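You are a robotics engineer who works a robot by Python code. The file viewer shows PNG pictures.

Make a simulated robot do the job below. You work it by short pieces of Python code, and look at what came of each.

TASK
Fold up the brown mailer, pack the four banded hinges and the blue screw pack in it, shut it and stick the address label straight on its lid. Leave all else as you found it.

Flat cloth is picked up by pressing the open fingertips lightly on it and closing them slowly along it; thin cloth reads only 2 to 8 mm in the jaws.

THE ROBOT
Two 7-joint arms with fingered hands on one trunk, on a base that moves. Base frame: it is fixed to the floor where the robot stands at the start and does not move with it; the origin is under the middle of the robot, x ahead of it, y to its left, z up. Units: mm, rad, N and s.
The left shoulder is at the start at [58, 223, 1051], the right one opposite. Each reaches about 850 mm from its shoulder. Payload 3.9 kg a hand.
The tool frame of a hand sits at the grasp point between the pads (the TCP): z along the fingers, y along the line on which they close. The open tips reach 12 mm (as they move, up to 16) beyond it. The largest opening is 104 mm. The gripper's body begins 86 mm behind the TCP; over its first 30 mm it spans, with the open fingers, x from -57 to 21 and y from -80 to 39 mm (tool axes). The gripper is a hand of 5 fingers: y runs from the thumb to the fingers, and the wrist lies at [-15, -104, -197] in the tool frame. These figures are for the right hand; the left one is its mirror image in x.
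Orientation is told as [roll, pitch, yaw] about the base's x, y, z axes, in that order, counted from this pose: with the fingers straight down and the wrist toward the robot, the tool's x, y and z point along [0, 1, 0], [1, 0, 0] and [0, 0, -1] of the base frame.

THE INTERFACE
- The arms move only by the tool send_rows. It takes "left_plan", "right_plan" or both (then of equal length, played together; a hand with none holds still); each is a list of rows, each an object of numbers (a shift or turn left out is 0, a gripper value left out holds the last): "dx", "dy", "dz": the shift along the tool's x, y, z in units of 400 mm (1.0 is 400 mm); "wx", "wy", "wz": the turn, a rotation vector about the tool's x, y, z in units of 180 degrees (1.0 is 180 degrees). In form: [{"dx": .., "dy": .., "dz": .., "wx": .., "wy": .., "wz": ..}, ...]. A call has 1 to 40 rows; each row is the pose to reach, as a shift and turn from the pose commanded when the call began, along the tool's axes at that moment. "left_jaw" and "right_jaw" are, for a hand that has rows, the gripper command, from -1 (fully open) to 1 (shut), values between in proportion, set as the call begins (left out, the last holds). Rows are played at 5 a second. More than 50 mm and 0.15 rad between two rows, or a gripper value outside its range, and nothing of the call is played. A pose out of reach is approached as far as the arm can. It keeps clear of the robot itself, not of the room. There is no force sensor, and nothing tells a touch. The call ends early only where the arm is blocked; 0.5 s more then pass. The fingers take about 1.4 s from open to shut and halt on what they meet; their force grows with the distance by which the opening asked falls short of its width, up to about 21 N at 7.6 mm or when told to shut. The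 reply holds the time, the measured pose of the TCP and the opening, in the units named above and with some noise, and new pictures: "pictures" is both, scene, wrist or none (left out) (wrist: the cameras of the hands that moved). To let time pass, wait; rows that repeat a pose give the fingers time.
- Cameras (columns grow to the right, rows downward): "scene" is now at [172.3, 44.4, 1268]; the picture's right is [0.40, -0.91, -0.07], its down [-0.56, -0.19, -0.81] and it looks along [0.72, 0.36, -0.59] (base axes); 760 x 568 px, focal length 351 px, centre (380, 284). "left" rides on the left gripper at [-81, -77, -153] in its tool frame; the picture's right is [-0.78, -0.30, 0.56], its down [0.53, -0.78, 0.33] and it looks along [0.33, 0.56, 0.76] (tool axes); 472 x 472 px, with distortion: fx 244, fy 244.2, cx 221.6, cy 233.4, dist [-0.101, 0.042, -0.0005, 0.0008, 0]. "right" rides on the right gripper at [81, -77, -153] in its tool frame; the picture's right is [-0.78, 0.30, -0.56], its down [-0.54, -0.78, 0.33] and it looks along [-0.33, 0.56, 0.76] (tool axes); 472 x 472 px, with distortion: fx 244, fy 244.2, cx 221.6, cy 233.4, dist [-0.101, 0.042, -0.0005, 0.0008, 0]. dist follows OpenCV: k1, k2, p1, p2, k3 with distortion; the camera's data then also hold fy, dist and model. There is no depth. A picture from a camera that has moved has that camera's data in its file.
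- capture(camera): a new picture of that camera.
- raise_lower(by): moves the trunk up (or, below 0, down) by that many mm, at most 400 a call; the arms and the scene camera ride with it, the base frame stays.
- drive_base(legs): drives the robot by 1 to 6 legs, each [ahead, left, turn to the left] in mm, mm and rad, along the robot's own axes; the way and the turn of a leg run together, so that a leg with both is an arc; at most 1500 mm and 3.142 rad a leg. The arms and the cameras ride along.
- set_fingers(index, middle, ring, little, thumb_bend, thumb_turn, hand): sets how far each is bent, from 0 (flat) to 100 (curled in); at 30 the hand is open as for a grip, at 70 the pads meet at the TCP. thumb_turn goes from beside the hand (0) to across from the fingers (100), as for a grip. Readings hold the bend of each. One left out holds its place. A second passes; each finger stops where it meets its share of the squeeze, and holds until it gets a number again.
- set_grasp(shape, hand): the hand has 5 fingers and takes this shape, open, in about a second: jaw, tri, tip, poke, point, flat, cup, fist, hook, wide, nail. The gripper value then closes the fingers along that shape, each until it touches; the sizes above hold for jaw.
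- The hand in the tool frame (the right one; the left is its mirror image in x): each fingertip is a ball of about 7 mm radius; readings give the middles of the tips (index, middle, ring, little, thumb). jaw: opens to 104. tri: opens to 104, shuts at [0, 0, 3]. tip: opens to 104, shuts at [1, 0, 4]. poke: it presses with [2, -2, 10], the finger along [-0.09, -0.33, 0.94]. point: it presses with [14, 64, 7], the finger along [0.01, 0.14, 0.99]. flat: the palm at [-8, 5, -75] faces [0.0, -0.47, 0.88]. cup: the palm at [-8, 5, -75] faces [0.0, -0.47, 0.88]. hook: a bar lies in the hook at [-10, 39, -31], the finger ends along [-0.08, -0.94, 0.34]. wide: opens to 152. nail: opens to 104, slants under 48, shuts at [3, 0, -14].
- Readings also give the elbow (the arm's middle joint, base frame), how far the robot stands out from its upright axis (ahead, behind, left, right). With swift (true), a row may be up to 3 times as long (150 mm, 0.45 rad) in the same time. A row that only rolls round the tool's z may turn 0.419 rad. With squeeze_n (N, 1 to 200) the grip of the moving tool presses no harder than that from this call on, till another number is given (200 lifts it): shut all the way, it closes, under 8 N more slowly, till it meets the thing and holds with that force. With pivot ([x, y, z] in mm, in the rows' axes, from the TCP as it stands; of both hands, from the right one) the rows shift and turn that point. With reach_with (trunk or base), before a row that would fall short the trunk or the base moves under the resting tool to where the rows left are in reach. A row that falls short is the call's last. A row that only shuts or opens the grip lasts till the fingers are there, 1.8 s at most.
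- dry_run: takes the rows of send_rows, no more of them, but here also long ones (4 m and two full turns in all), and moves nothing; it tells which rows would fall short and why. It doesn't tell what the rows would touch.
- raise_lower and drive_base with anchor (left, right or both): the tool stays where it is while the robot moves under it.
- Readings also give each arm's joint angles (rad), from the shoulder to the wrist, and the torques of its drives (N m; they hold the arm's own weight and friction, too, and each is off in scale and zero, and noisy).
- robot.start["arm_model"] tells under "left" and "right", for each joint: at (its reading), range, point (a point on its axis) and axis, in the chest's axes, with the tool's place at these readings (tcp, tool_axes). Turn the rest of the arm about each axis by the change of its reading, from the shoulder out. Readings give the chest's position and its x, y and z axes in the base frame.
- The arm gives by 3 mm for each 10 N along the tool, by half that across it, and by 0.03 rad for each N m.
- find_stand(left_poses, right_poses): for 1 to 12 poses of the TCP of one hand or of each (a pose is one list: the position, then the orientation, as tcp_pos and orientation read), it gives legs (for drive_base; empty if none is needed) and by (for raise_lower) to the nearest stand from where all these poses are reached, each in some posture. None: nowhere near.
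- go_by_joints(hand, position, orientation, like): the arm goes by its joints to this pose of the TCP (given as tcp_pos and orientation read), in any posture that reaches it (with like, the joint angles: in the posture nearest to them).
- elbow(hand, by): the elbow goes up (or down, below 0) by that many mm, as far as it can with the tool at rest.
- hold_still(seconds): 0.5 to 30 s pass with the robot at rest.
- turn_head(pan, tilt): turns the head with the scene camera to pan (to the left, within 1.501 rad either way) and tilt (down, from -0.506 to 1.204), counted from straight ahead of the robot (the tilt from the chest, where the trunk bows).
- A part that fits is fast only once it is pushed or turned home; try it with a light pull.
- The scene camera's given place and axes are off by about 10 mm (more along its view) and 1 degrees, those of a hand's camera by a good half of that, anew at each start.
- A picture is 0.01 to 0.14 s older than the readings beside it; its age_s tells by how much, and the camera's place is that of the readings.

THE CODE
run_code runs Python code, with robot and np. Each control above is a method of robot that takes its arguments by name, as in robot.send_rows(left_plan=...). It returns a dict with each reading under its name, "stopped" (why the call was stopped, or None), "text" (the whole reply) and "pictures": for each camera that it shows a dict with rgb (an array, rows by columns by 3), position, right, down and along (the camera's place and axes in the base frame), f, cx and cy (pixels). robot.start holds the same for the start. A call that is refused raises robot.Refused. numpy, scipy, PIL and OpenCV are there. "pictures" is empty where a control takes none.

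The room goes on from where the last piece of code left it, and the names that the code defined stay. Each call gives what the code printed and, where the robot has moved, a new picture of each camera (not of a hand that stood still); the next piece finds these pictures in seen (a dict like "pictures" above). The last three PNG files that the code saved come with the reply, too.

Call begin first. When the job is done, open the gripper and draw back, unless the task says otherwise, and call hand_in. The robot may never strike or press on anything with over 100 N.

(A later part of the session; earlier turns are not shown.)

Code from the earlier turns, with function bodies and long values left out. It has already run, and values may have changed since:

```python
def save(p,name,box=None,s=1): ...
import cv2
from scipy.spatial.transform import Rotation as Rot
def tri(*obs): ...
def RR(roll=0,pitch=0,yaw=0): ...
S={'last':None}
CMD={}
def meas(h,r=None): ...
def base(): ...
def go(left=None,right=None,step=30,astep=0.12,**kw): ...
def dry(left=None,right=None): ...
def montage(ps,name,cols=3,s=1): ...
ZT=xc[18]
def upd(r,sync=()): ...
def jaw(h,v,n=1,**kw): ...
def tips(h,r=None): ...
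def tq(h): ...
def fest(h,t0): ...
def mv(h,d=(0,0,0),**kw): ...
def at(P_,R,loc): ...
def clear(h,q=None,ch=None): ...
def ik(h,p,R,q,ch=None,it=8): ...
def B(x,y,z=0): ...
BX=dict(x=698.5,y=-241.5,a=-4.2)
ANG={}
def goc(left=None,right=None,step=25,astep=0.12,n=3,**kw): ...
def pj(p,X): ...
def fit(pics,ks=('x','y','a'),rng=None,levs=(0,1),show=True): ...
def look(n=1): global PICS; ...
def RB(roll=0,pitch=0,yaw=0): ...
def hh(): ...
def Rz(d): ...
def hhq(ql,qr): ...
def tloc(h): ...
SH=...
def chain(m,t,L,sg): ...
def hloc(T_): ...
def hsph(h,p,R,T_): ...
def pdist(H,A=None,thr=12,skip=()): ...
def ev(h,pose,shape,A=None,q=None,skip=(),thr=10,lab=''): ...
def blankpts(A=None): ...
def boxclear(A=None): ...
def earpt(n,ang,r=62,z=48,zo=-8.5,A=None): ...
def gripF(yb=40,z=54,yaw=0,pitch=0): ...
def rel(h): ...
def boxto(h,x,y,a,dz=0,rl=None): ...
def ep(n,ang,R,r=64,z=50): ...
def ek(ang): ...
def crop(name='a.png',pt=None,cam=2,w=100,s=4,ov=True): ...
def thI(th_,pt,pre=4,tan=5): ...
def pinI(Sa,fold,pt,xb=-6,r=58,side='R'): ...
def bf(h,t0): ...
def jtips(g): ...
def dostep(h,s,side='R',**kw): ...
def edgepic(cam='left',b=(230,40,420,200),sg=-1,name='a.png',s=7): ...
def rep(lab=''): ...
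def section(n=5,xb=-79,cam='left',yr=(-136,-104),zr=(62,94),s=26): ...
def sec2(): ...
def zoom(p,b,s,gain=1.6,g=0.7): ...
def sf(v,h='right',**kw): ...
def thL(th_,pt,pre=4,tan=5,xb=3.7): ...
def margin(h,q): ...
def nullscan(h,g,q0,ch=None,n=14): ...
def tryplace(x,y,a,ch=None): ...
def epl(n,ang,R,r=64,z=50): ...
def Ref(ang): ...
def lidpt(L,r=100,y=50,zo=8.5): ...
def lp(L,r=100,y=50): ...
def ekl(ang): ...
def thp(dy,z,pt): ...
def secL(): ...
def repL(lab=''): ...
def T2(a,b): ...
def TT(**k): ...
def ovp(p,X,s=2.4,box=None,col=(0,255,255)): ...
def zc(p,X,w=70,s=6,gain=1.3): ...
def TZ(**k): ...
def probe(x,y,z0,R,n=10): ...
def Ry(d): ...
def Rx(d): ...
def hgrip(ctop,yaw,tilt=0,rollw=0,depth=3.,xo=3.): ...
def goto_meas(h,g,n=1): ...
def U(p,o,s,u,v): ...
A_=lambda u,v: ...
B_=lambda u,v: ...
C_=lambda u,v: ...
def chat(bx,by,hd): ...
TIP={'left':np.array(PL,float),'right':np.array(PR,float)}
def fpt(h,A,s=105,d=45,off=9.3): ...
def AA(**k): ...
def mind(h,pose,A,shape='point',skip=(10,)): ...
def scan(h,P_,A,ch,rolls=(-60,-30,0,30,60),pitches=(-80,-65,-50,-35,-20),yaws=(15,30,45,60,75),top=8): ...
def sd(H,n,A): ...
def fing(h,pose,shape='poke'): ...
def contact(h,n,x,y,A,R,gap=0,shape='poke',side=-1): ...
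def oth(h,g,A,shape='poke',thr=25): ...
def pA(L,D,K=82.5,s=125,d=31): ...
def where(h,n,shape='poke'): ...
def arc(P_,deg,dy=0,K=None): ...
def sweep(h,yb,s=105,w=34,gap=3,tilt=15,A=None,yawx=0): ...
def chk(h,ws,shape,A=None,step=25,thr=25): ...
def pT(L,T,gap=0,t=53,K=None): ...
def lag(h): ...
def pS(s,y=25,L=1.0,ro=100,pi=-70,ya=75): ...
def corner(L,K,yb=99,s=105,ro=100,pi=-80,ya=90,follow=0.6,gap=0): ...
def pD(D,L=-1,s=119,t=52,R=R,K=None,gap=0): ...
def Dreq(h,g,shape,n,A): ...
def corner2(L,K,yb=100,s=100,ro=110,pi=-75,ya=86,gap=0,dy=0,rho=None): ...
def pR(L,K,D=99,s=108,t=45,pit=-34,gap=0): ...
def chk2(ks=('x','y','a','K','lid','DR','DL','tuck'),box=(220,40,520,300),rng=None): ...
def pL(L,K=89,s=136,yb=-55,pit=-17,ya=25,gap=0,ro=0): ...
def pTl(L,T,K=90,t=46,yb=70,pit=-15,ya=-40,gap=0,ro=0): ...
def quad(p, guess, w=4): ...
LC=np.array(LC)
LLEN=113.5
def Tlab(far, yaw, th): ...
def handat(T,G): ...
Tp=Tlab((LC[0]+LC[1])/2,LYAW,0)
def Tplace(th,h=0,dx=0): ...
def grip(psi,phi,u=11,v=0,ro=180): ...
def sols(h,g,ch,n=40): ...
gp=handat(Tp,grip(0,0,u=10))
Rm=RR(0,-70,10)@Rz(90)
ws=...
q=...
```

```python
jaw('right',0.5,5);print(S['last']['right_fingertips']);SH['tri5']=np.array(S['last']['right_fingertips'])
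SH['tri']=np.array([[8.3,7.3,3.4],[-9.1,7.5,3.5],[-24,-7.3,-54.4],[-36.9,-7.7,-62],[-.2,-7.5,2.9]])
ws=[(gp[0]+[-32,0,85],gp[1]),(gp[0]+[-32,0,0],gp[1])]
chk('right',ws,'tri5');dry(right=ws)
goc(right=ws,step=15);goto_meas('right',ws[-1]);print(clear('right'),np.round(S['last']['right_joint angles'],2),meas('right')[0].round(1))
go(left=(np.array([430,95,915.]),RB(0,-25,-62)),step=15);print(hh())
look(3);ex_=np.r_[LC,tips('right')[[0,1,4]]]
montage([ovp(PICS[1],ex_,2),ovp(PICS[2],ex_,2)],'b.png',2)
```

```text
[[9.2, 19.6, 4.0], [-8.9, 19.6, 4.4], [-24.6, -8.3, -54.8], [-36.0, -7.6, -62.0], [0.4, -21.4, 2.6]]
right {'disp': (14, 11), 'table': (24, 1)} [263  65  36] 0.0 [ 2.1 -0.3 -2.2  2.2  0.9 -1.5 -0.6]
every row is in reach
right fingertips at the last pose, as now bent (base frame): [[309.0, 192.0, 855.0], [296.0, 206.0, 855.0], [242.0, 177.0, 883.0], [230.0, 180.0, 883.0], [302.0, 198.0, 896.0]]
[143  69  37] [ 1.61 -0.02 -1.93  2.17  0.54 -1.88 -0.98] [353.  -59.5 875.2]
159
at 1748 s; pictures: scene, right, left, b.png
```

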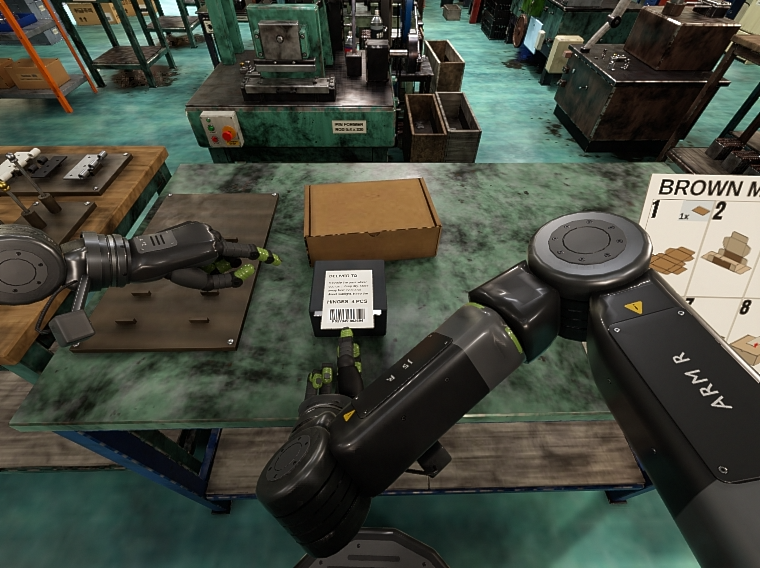

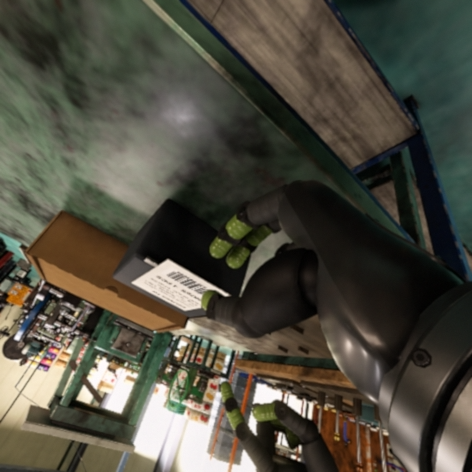

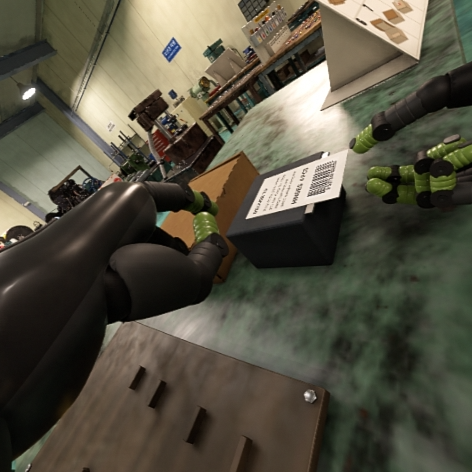

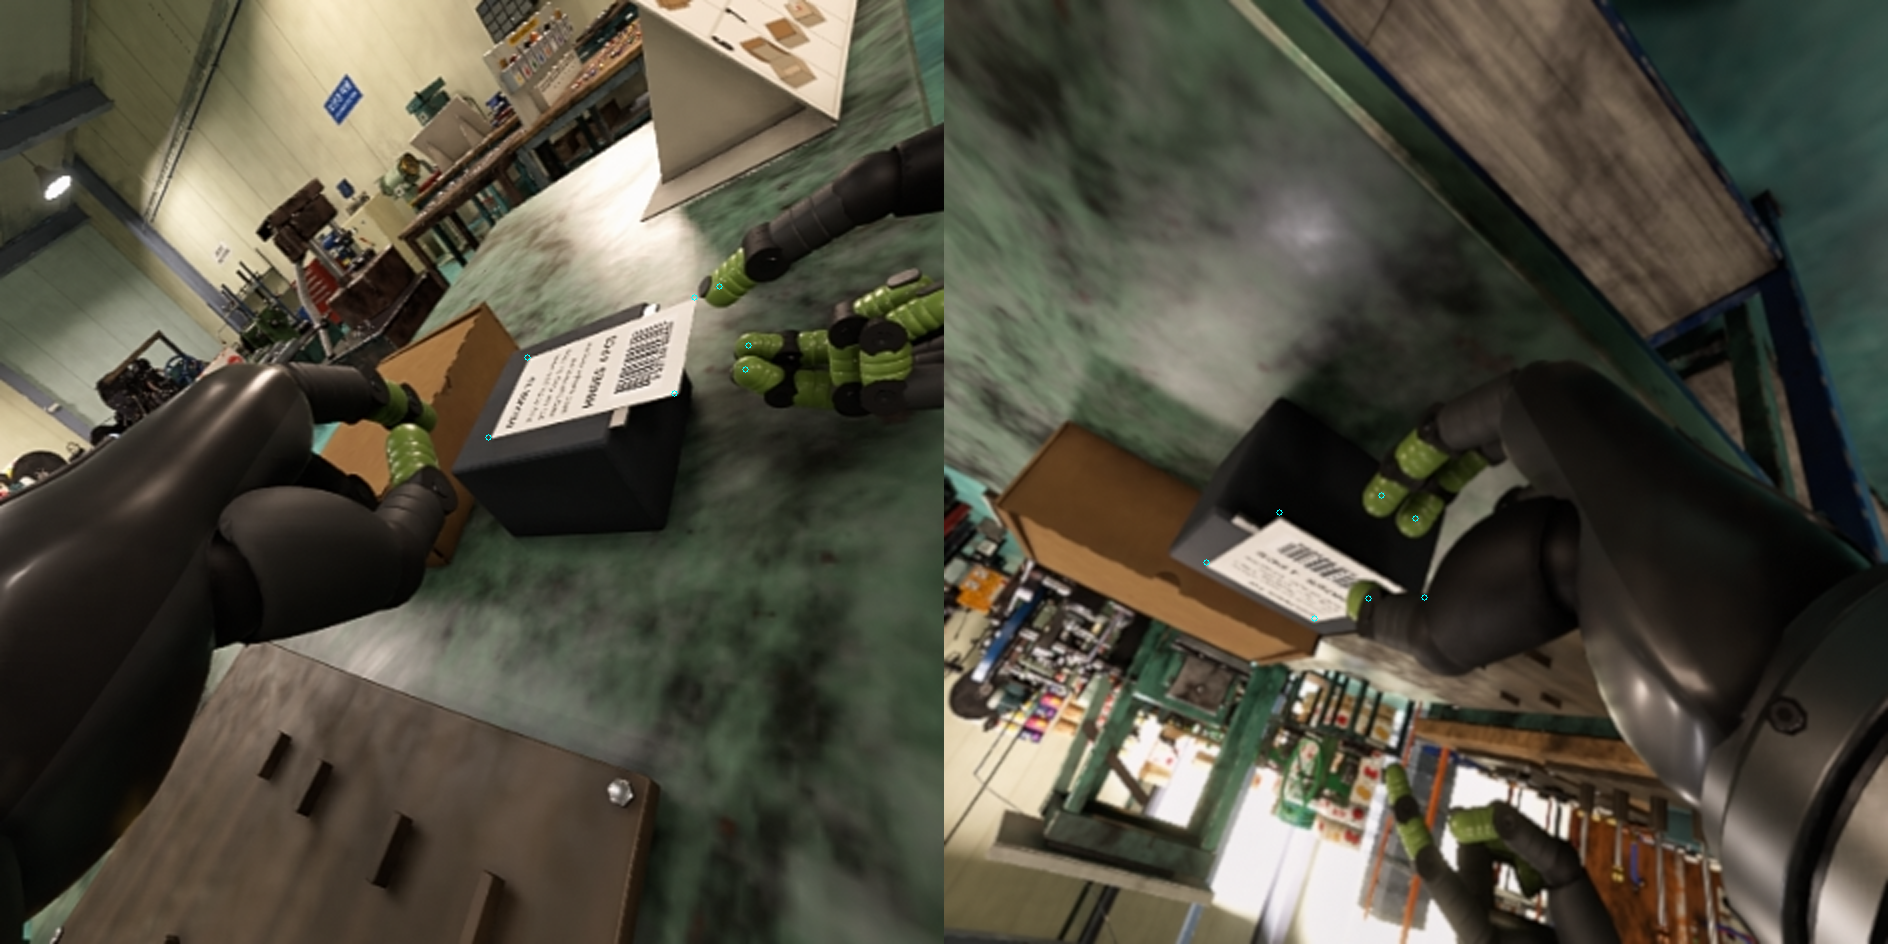

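```python
Qs=quad(PICS[0],pj(PICS[0],LC),3);Ql=quad(PICS[1],pj(PICS[1],LC)+[2,0],3)
LC2=[]
for i in range(4):
    X,r=tri((PICS[0],*Qs[i]),(PICS[1],*Ql[i]));LC2.append(X);print(X.round(1),r)
LC2=np.array(LC2)
print(tri((PICS[1],*Ql[2]),(PICS[2],(1281-944)/2-.25,518/2-.25)),tri((PICS[0],*Qs[2]),(PICS[2],(1281-944)/2-.25,518/2-.25)))
print(tri((PICS[1],*Ql[1]),(PICS[2],(1207-944)/2-.25,566/2-.25)))
print(tips('right')[[0,1,4]].round(1))
montage([zc(PICS[2],(LC[2]+LC[3])/2,70,6),zc(PICS[1],(LC[2]+LC[3])/2,70,6)],'b.png',2)
```

```text
[492.2 -20.5 874.8] [0.6, 0.6]
[493.  -96.9 875. ] [1.0, 1.0]
[378.8 -97.4 874.6] [0.3, 0.3]
[378.1 -21.1 874.6] [0.5, 0.5]
(array([378.307, -95.781, 876.174]), [0.8, 0.8]) (array([376.686, -96.963, 877.873]), [0.4, 0.4])
(array([490.782, -95.086, 876.751]), [1.2, 1.2])
[[357.  -68.6 855.7]
 [357.3 -50.5 855.7]
 [355.5 -60.  896.7]]
origin (np.int64(135), np.int64(208)) scale 6
origin (np.int64(272), np.int64(100)) scale 6
at 1748 s; pictures: b.png
```

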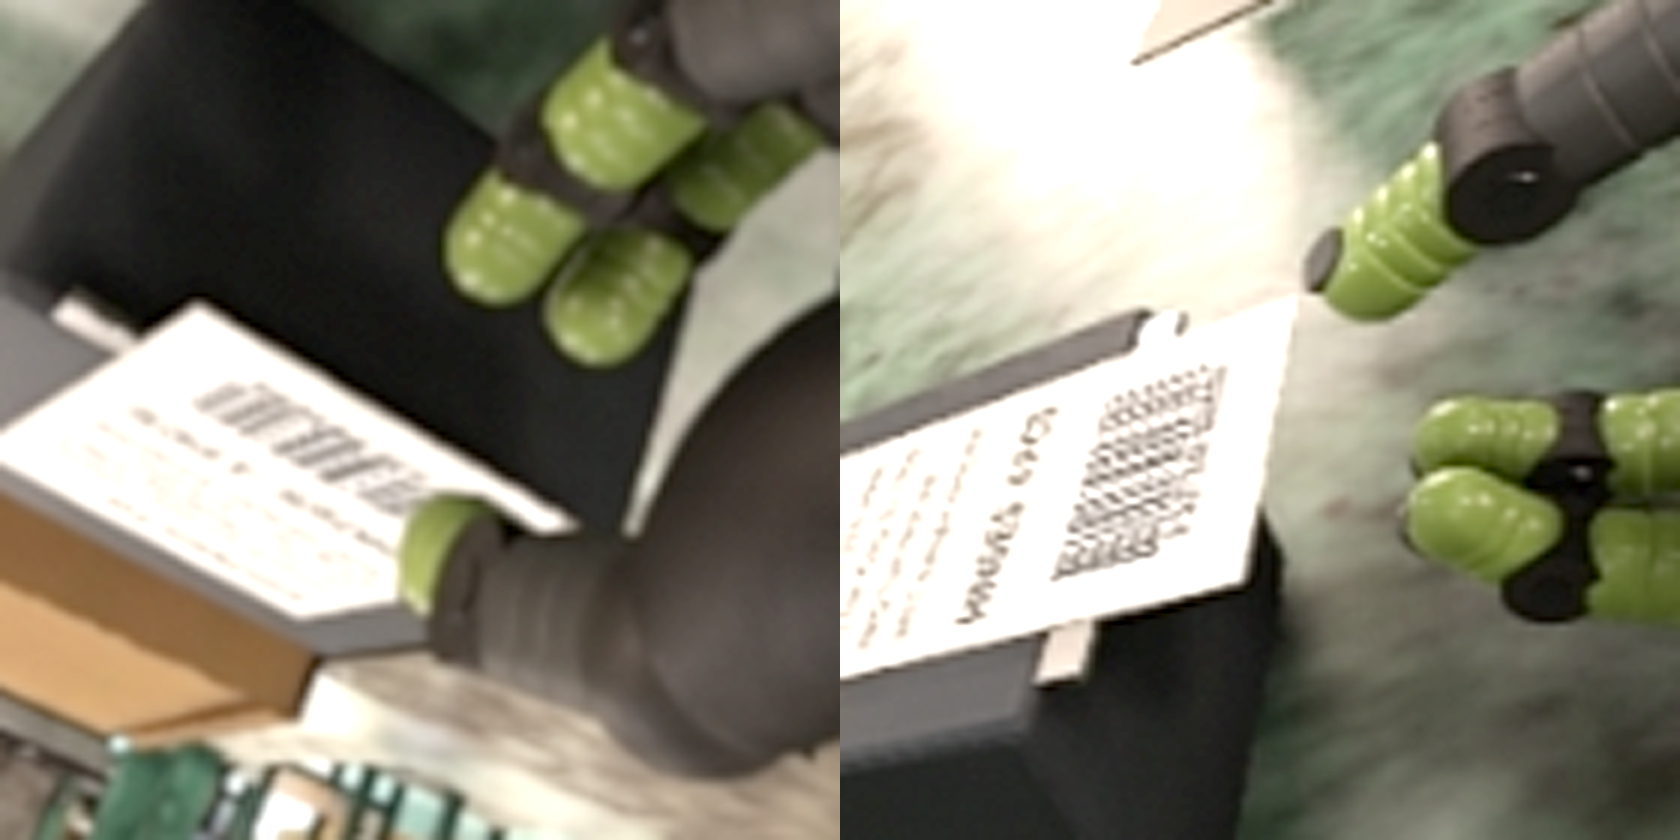

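```python
gpk=(np.array([385.8,-59,875.6]),gp[1])
t0=tq('right');go(right=(gpk[0]-[8,0,0],gp[1]),step=8);goto_meas('right',gpk);print(meas('right')[0].round(1),fest('right',t0).round(1),tips('right')[[0,1,4]].round(1))
print(jaw('right',0.8,4));look(2)
montage([zc(PICS[2],(LC[2]+LC[3])/2,70,6,1.0),zc(PICS[1],(LC[2]+LC[3])/2,70,6,1.0)],'b.png',2)
```

```text
[385.4 -58.8 875.4] [-1.3 -0.3  0.4] [[389.4 -67.9 855.8]
 [389.8 -49.8 855.8]
 [387.9 -59.2 896.8]]
9.3
origin (np.int64(157), np.int64(199)) scale 6
origin (np.int64(272), np.int64(99)) scale 6
at 1753 s; pictures: scene, right, b.png
```

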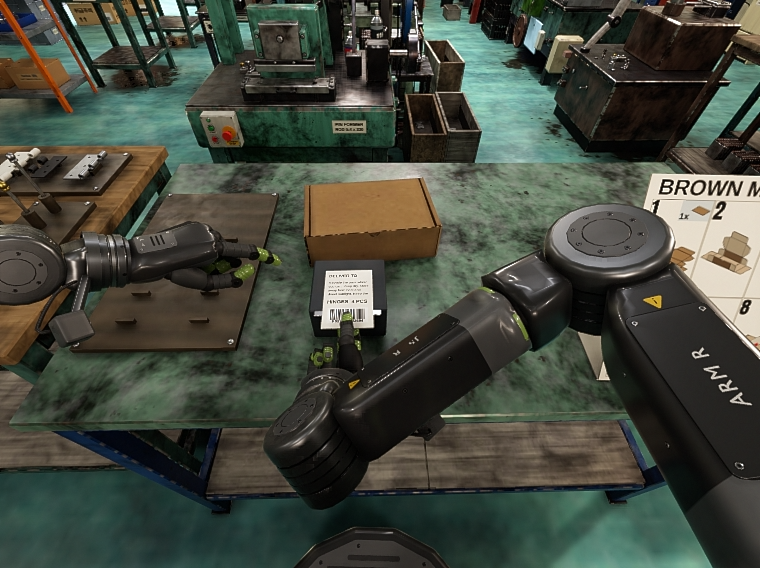

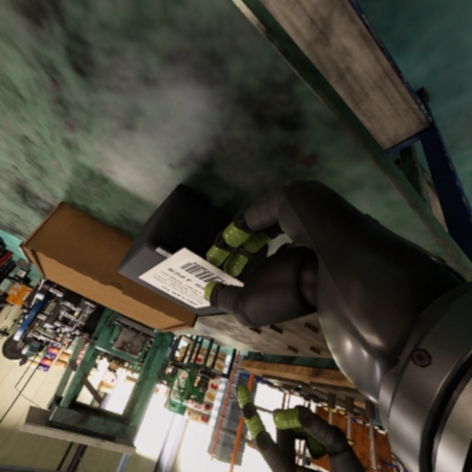

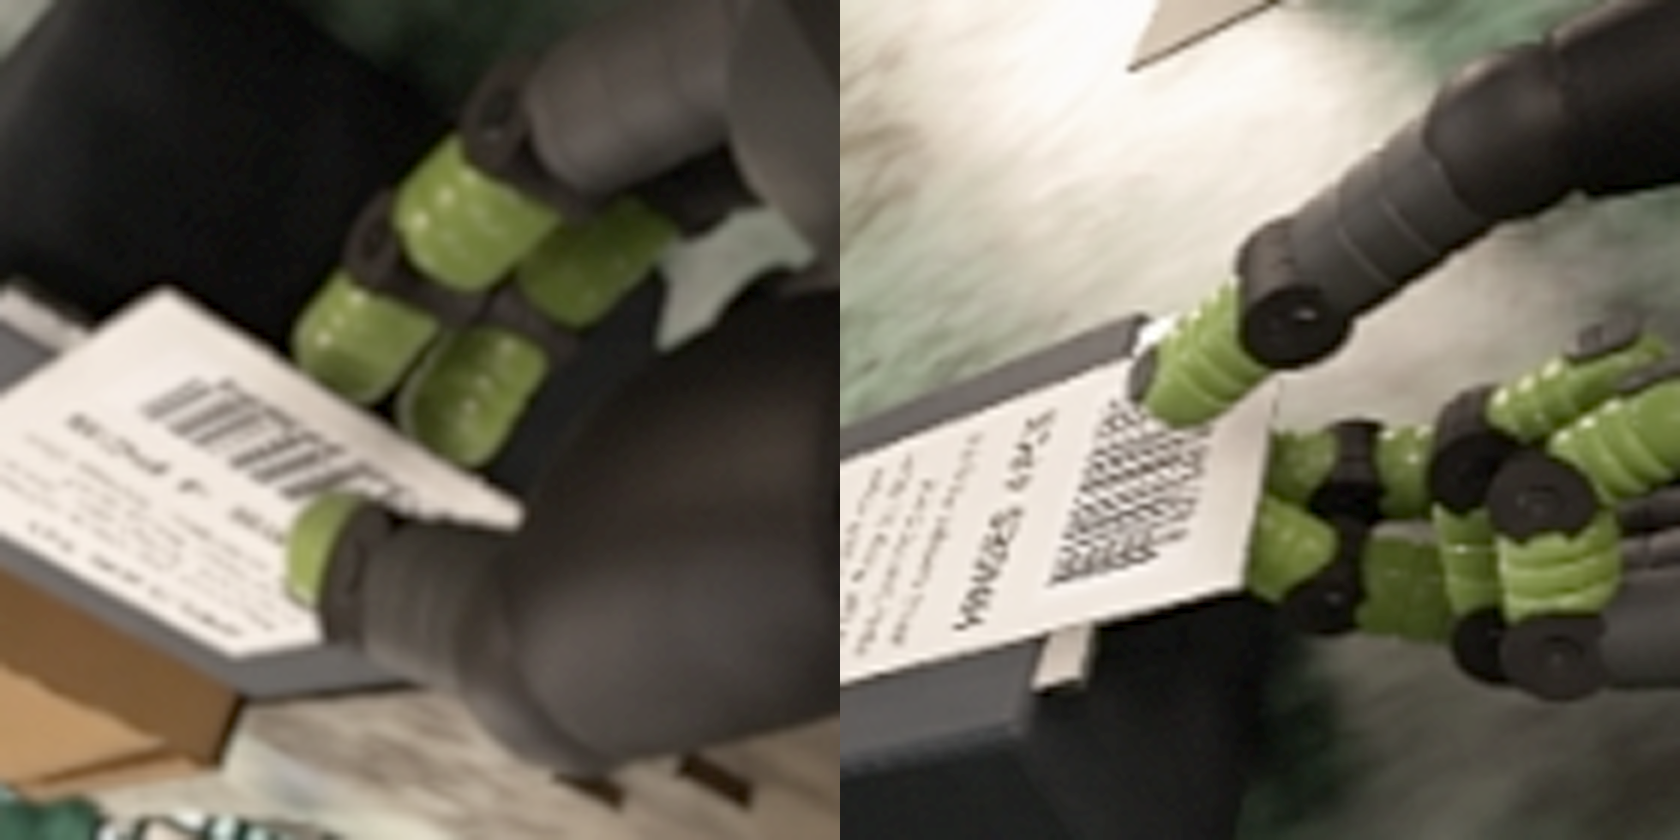

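```python
print(jaw('right',1,6,squeeze_n=10),S['last']['right_fingertips'],S['last']['right_bend']);print(fest('right',t0).round(1),lag('right'))
look(2)
montage([zc(PICS[2],(LC[2]+LC[3])/2,70,6,1.0),zc(PICS[1],(LC[2]+LC[3])/2+[30,0,0],70,6,1.0)],'b.png',2)
def labtri(guess,cs=(0,1),w=3):
    Qs=[quad(PICS[c],pj(PICS[c],guess),w) for c in cs];o=[tri(*[(PICS[c],*Q[i]) for c,Q in zip(cs,Qs)]) for i in range(4)]
    for a in o: print(a[0].round(1),a[1])
    return np.array([a[0] for a in o])
_=labtri(LC2)
```

```text
0.0 [[9.2, 5.8, 4.1], [-8.9, 5.8, 3.3], [-24.3, -7.1, -63.9], [-35.6, -5.9, -69.1], [0.3, -5.2, 1.9]] [70.0, 70.0, 100.0, 100.0, 70.0, 100.0]
[-1.1 -0.3  0.4] [-0.4  0.2 -0.1]
origin (np.int64(157), np.int64(199)) scale 6
origin (np.int64(244), np.int64(108)) scale 6
[482.2 -19.3 880.8] [0.1, 0.1]
[489.  -96.4 876.1] [2.8, 2.8]
[378.4 -97.1 876.5] [0.3, 0.3]
[376.8 -20.9 872.4] [0.5, 0.5]
at 1755 s; pictures: scene, right, b.png
```

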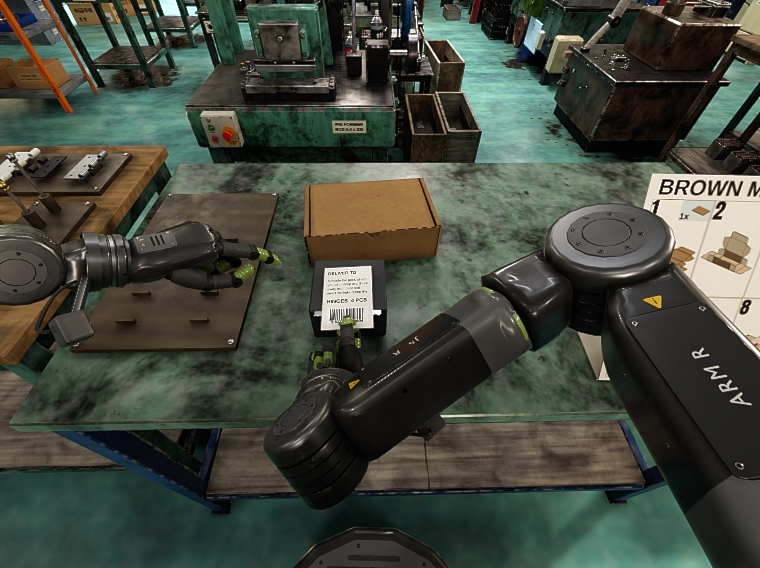

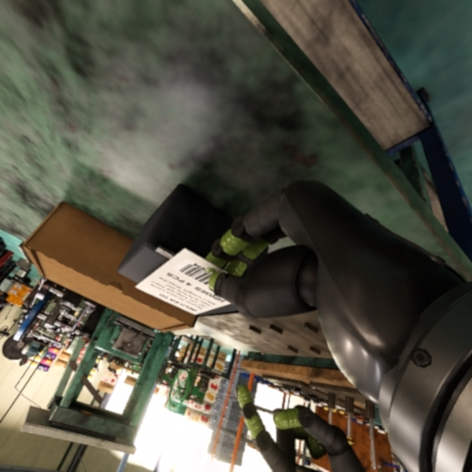

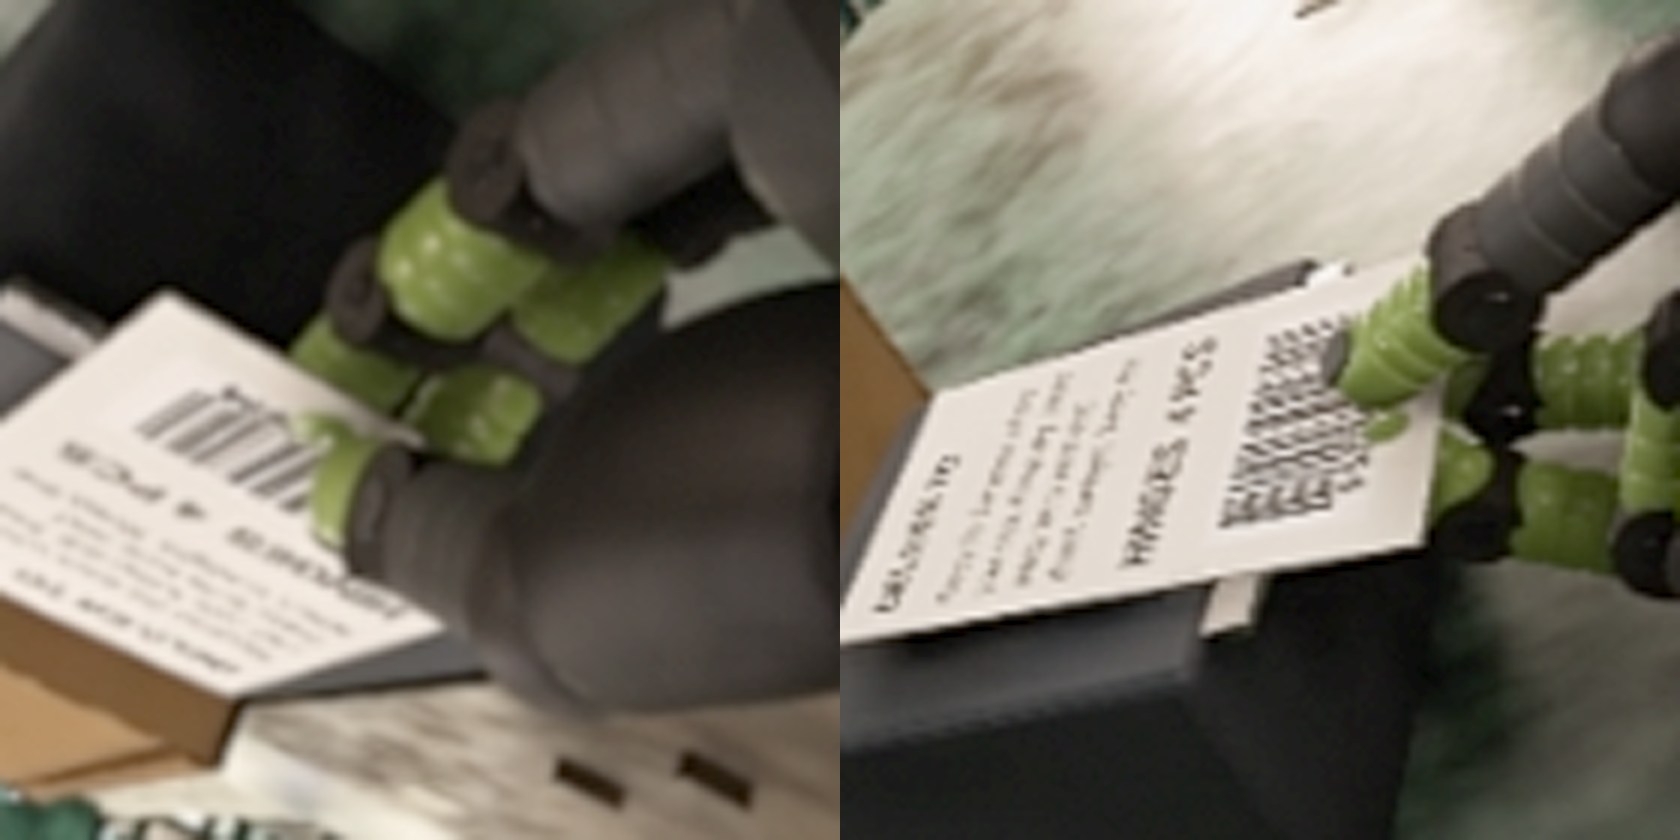

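```python
mv('right',(-2,0,10),step=3,check=False);print(fest('right',t0).round(1),S['last']['right_fingertips'])
mv('right',(0,0,35),step=6,check=False)
look(3);save(zoom(PICS[0],(280,220,420,360),6,1.0,1),'a.png')
montage([cv2.resize(p['rgb'],None,fx=2,fy=2,interpolation=cv2.INTER_CUBIC) for p in PICS[1:]],'b.png',2);print(S['last']['right_fingertips'])
```

```text
[-1.   0.1 -0.1] [[9.2, 5.8, 4.1], [-8.9, 5.8, 3.3], [-25.2, -4.2, -65.1], [-36.8, -5.0, -70.0], [0.3, -5.2, 1.9]]
[[9.2, 5.8, 4.1], [-8.9, 5.8, 3.3], [-25.2, -4.2, -65.1], [-36.8, -5.0, -70.0], [0.3, -5.2, 1.9]]
at 1758 s; pictures: scene, right, a.png, b.png
```

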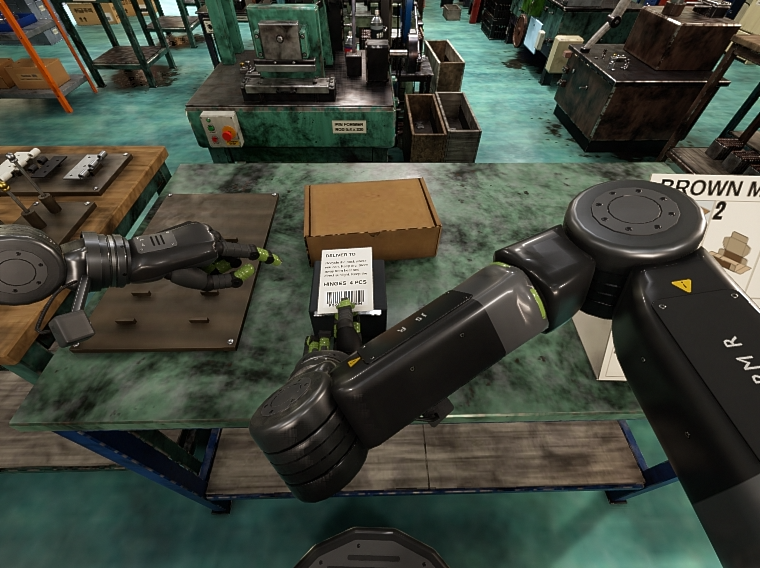

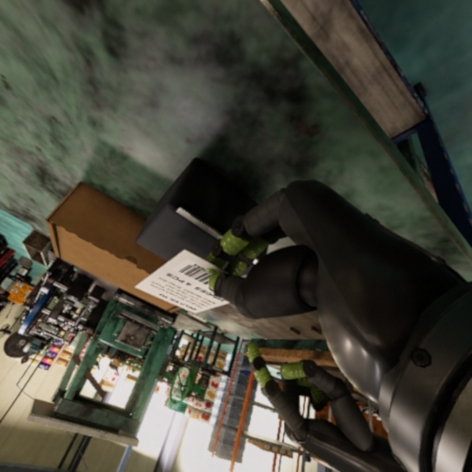

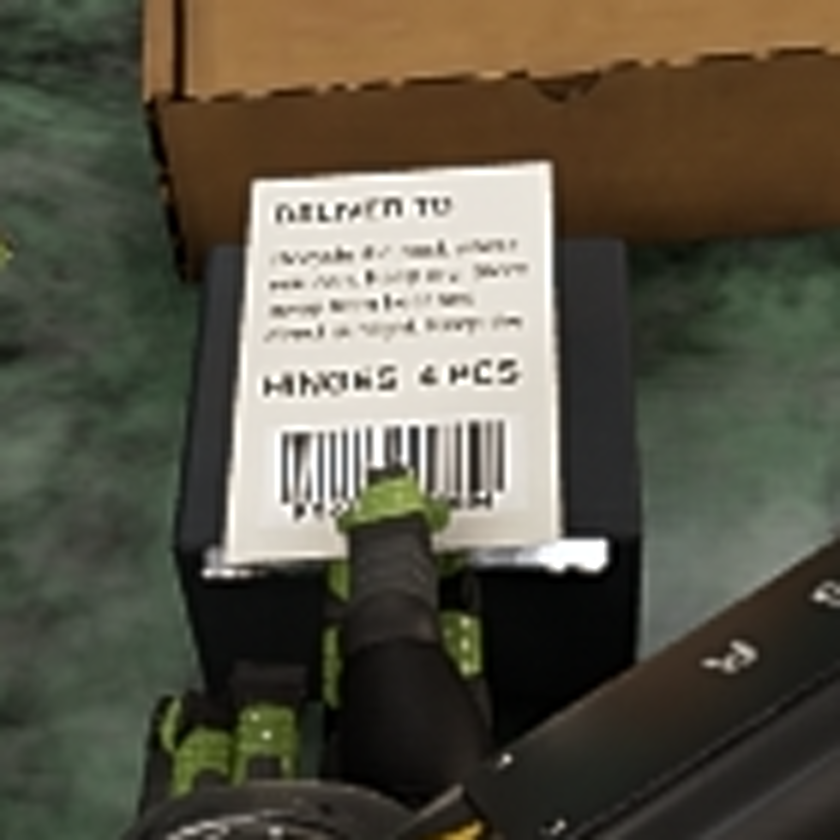

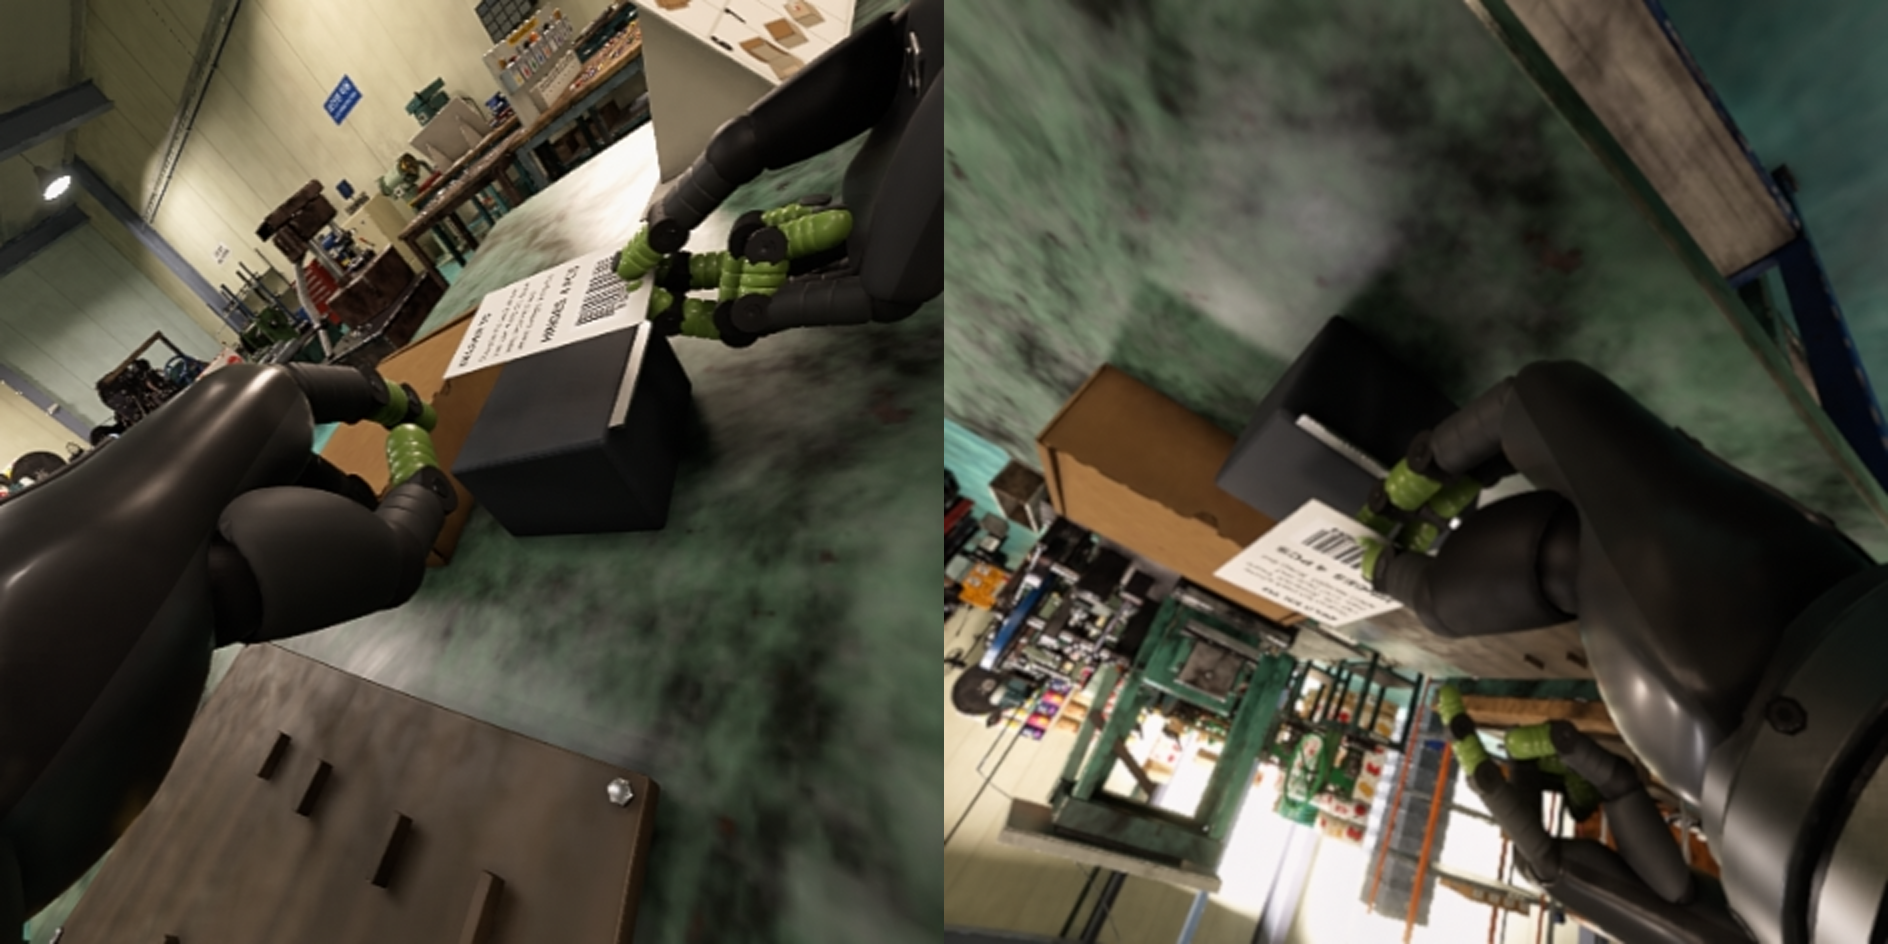

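```python
from scipy.optimize import least_squares
LW=76.
LP=np.array([[0,LW/2,0],[0,-LW/2,0],[-LLEN,-LW/2,0],[-LLEN,LW/2,0]])
def lcorn(T): return T[0]+LP@T[1].T
def edgepts(p,G,w=3):
    im=p['rgb'].astype(np.float32);b=im[...,2].copy();c=G.mean(0);out=[]
    for i in range(4):
        a,e=G[i],G[(i+1)%4];d=(e-a)/np.linalg.norm(e-a);n=np.array([-d[1],d[0]]);n*=np.sign(n@((a+e)/2-c))
        for s in np.linspace(.06,.94,20):
            o=a+(e-a)*s;ts=np.arange(-w-1,w+1.01,.2);xy=(o+ts[:,None]*n).astype(np.float32)
            v=cv2.remap(b,xy[None,:,0].copy(),xy[None,:,1].copy(),cv2.INTER_CUBIC)[0];gr=-np.gradient(cv2.GaussianBlur(v[None],(0,0),2)[0]);k=gr[5:-5].argmax()+5
            if gr[k]>5 and v[max(k-8,0)]>150: out.append((i,s,o+ts[k]*n,n))
    return out
def labfit(T,pics,ws=(4,2.5,2),free=6):
    for w in ws:
        E=[edgepts(p,pj(p,lcorn(T)),w) for p in pics]
        def mk(x): return T[0]+x[:3],T[1]@Rot.from_rotvec(x[3:]/100).as_matrix()
        def f(x):
            C=lcorn(mk(x));r=[]
            for p,e in zip(pics,E):
                if not e: continue
                X=np.array([C[i]+(C[(i+1)%4]-C[i])*s for i,s,_,_ in e]);r.append(((pj(p,X)-np.array([a[2] for a in e]))*np.array([a[3] for a in e])).sum(1))
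            return np.concatenate(r+[x*0.01])
        r=least_squares(f,np.zeros(6),loss='soft_l1',f_scale=0.5);T=mk(r.x)
    print('n',[len(e) for e in E],'med',np.median(abs(r.fun)).round(2),'far',T[0].round(1),'rpy',Rot.from_matrix(T[1]).as_euler('xyz',degrees=True).round(1));return T
obs=[(0,0,280+252/6,220+182/6),(0,1,280+551/6,220+161/6),(0,2,280+562/6,220+540/6),(0,3,280+225/6,220+562/6),(1,0,222,188.5),(1,1,242.5,148.5),(1,3,322,159.5),(2,0,198,313),(2,1,135.5,287.5),(2,2,184,249.5)]
T0=(Tp[0]+[0,0,55],Tp[1])
f=lambda x:np.concatenate([pj(PICS[c],lcorn((T0[0]+x[:3],T0[1]@Rot.from_rotvec(x[3:]/100).as_matrix()))[[i]])[0]-[u-.4,v-.4] for c,i,u,v in obs])
r=least_squares(f,np.zeros(6));TL=(T0[0]+r.x[:3],T0[1]@Rot.from_rotvec(r.x[3:]/100).as_matrix());print(r.fun.round(1))
TL=labfit(TL,PICS);_=labfit(TL,PICS[:2]);print(lcorn(TL).round(1))
pm,Rm=meas('right');GH=(TL[1].T@(pm-TL[0]),TL[1].T@Rm);print(GH[0].round(1),GH[1].round(3))
montage([ovp(p,lcorn(TL),2) for p in PICS[1:]],'b.png',2)
```

```text
[-0.3  0.7 -0.9 -0.   0.3 -0.5  0.2  0.4 -1.3  0.5 -1.1 -2.1 -0.5 -0.8 -0.4 -1.2  0.7 -0.9  0.7 -0.6]
n [71, 59, 49] med 0.46 far [489.2 -57.5 927.6] rpy [-3.8 -5.7  0.8]
n [71, 59] med 0.22 far [489.6 -58.  926.4] rpy [-3.9 -5.1  0.8]
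[[488.9 -19.5 925.1]
 [489.5 -95.4 930.1]
 [376.6 -97.  918.8]
 [376.  -21.2 913.8]]
[-106.7   -1.3    2.8] [[-0.008 -0.099  0.995]
 [-0.998  0.068 -0.001]
 [-0.067 -0.993 -0.099]]
at 1758 s; pictures: b.png
```

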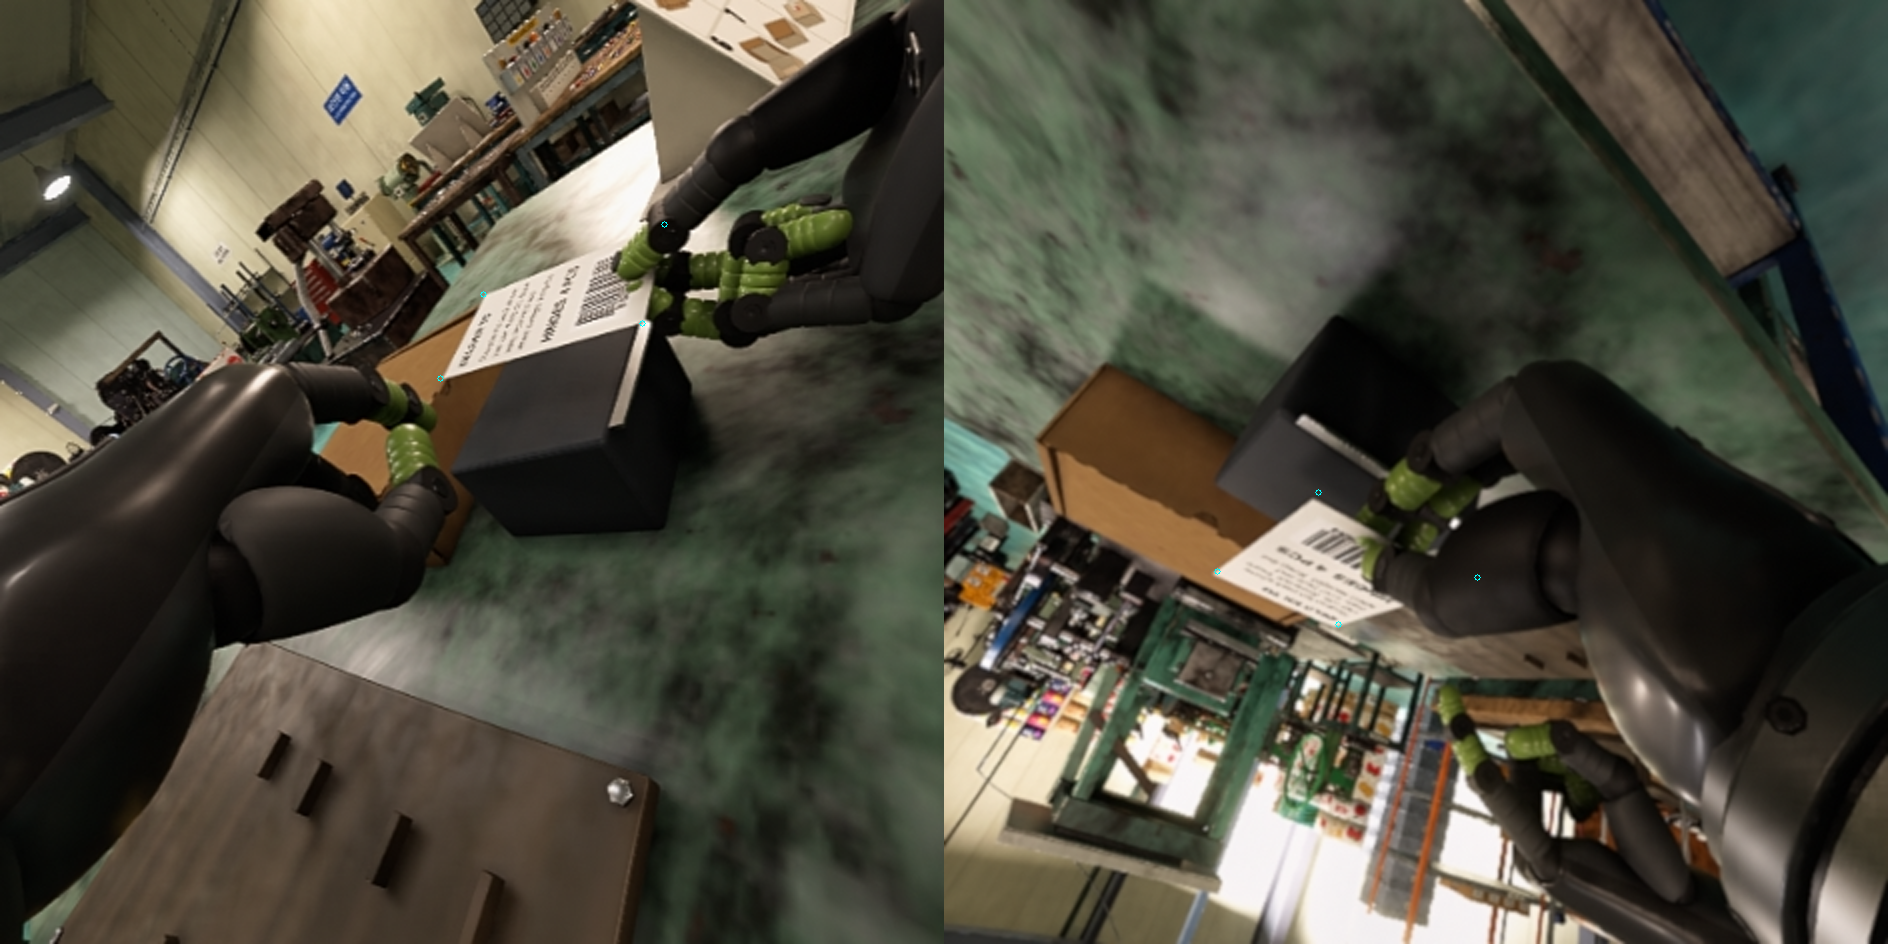

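```python
mv('right',(0,0,55),step=10,check=False);mv('left',(0,25,35),step=20)
r=upd(robot.drive_base(legs=[[50,0,0]]),('left','right'));print(base(),clear('right'),clear('left'),hh())
look(2);fit(PICS,('x','y','a'))
ZL=ZT+79.0
def Tplace(th,h=0,dx=4,dyaw=0,dy=0): return Tlab(B(LLEN/2+dx,dy,0)*[1,1,0]+[0,0,ZL+h],BX['a']+dyaw,th)
GH2=(GH[0]-[0,0,2.8],GH[1])
q=None
for th,h in ((10,60),(20,20),(20,0),(18,0),(16,0)):
    g=handat(Tplace(th,h),GH2);q=ev('right',g,'tri',ANG,q=q,thr=25,lab=f'{th} {h}')
# steeper hand, fingers as a spatula
def spat(th,ph,u=11,dx=4):
    T=Tplace(th,0,dx);c=T[0]+T[1]@[-LLEN+u,0,-7.3];Rr=Rz(BX['a'])@Ry(ph)@Tp[1].T@gp[1]
    return at(c,Rr,[0,5.8,3.7])
for th,ph in ((18,24),(15,32),(12,42),(10,50),(9,55)):
    g=spat(th,ph);q=ev('right',g,'tri',ANG,q=q,thr=25,lab=f'{th} {ph}')
```

```text
(array([  4.011, -82.001]), -0.05999999999999994) [124  56 134] [561 172 159] 160
{'x': 669.5, 'y': -95.1, 'a': 5.9} 302.8
10 60 right [ 626. -101.  956.] e0.000 [ 1.8  0.3 -1.7  1.6  1.1 -1.2 -1.8] [ 87  58 139] {}
20 20 right [ 630. -100.  934.] e0.000 [ 1.8  0.2 -1.6  1.4  1.3 -1.3 -2. ] [ 90  53 131] {}
20 0 right [ 630. -100.  914.] e0.002 [ 1.8  0.2 -1.7  1.4  1.2 -1.2 -2. ] [ 85  34 111] {'F': (7, 1), 'lid': (6, 1), 'tuck': (6, 1), 'disp': (41, 5)}
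18 0 right [ 629. -101.  910.] e0.000 [ 1.8  0.2 -1.7  1.4  1.2 -1.2 -1.9] [ 83  28 105] {'F': (2, 1), 'lid': (2, 1), 'tuck': (2, 1), 'disp': (35, 5)}
16 0 right [ 628. -101.  907.] e0.000 [ 1.7  0.2 -1.7  1.5  1.1 -1.2 -1.9] [80 21 99] {'F': (-3, 1), 'lid': (-3, 1), 'tuck': (-3, 1), 'disp': (28, 5)}
18 24 right [630. -99. 909.] e0.000 [ 1.8  0.2 -1.7  1.4  1.2 -1.2 -2. ] [ 87  26 103] {'F': (0, 1), 'lid': (0, 1), 'tuck': (0, 1), 'disp': (32, 5)}
15 32 right [629. -99. 904.] e0.000 [ 1.8  0.1 -1.7  1.3  1.4 -1.3 -2.1] [ 94  33 108] {'F': (0, 1), 'lid': (-1, 1), 'tuck': (0, 1), 'disp': (39, 5)}
12 42 right [630. -99. 898.] e0.001 [ 1.8  0.1 -1.6  1.1  1.5 -1.4 -2.3] [109  43 115] {'F': (2, 1), 'lid': (-3, 1), 'tuck': (1, 1)}
10 50 right [630. -99. 895.] e0.001 [ 1.7 -0.  -1.6  0.8  1.6 -1.5 -2.4] [131  52 119] {'F': (4, 1), 'lid': (-4, 1), 'tuck': (2, 1)}
9 55 right [631. -99. 893.] e0.000 [ 1.7 -0.1 -1.6  0.7  1.7 -1.6 -2.5] [154  57 121] {'F': (5, 1), 'lid': (-4, 1), 'tuck': (3, 1)}
at 1762 s; pictures: scene, right, left
```

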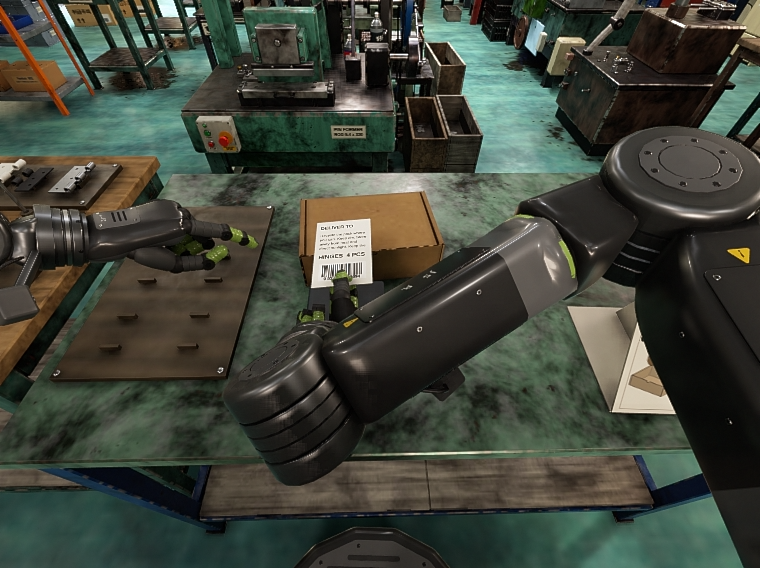

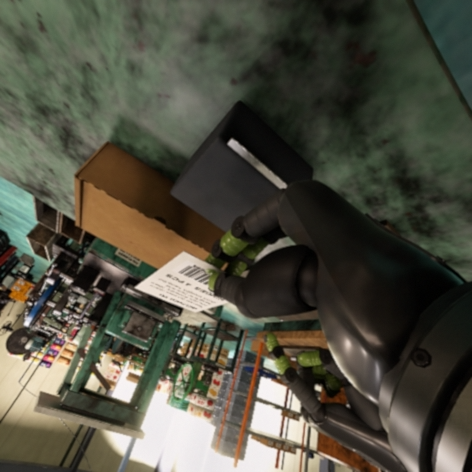

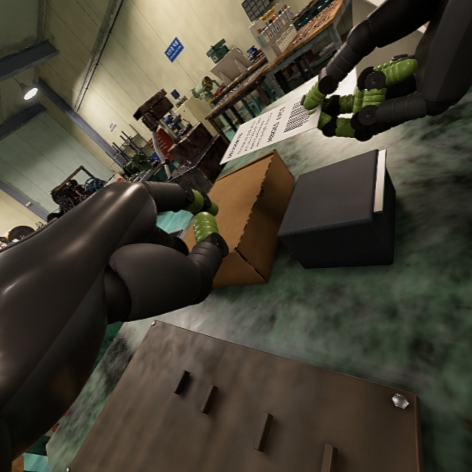

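```python
ws=[handat(Tplace(10,65),GH2),handat(Tplace(21,20),GH2)]
chk('right',ws,'tri')
Rpin=RB(0,-30,-65)
def pin(xb,yb,z,R=Rpin): return at(B(xb,yb,0)*[1,1,0]+[0,0,ZL+z],R,TIP['left'])
wl=[(pin(20,150,70)[0],Rpin),pin(40,95,45)]
ql=chk('left',wl,'point');ev('left',pin(48,0,10),'point',ANG,q=ql,thr=25)
qr,_=ik('right',*ws[-1],S['last']['right_joint angles'],it=40)
for w in wl+[pin(48,0,10)]:
    HL=hsph('left',*w,SH['point']);HR=hsph('right',*ws[-1],SH['tri']);print((np.linalg.norm(HL[:,None,:3]-HR[None,:,:3],axis=2)-HL[:,None,3]-HR[None,:,3]).min().round(),hhq(ik('left',*w,ql,it=40)[0],qr))
```

```text
right {'disp': (45, 1)} [ 85  51 134] 0.0 [ 1.8  0.2 -1.6  1.4  1.3 -1.3 -2. ]
left {} [554 144  88] 0.002 [ 1.2  0.7 -0.9  1.1  1.9 -0.9 -1. ]
 left [701. -37. 856.] e0.002 [ 1.2  0.5 -0.9  1.   1.8 -0.7 -0.9] [480  60  67] {'K': (12, 3), 'lid': (-1, 1), 'eKL': (18, 3), 'SL': (17, 3), 'TL': (12, 3), 'IL': (12, 3), 'DL': (9, 3)}
131.0 181
103.0 145
63.0 67
at 1762 s; pictures: none, as the robot has not moved
```

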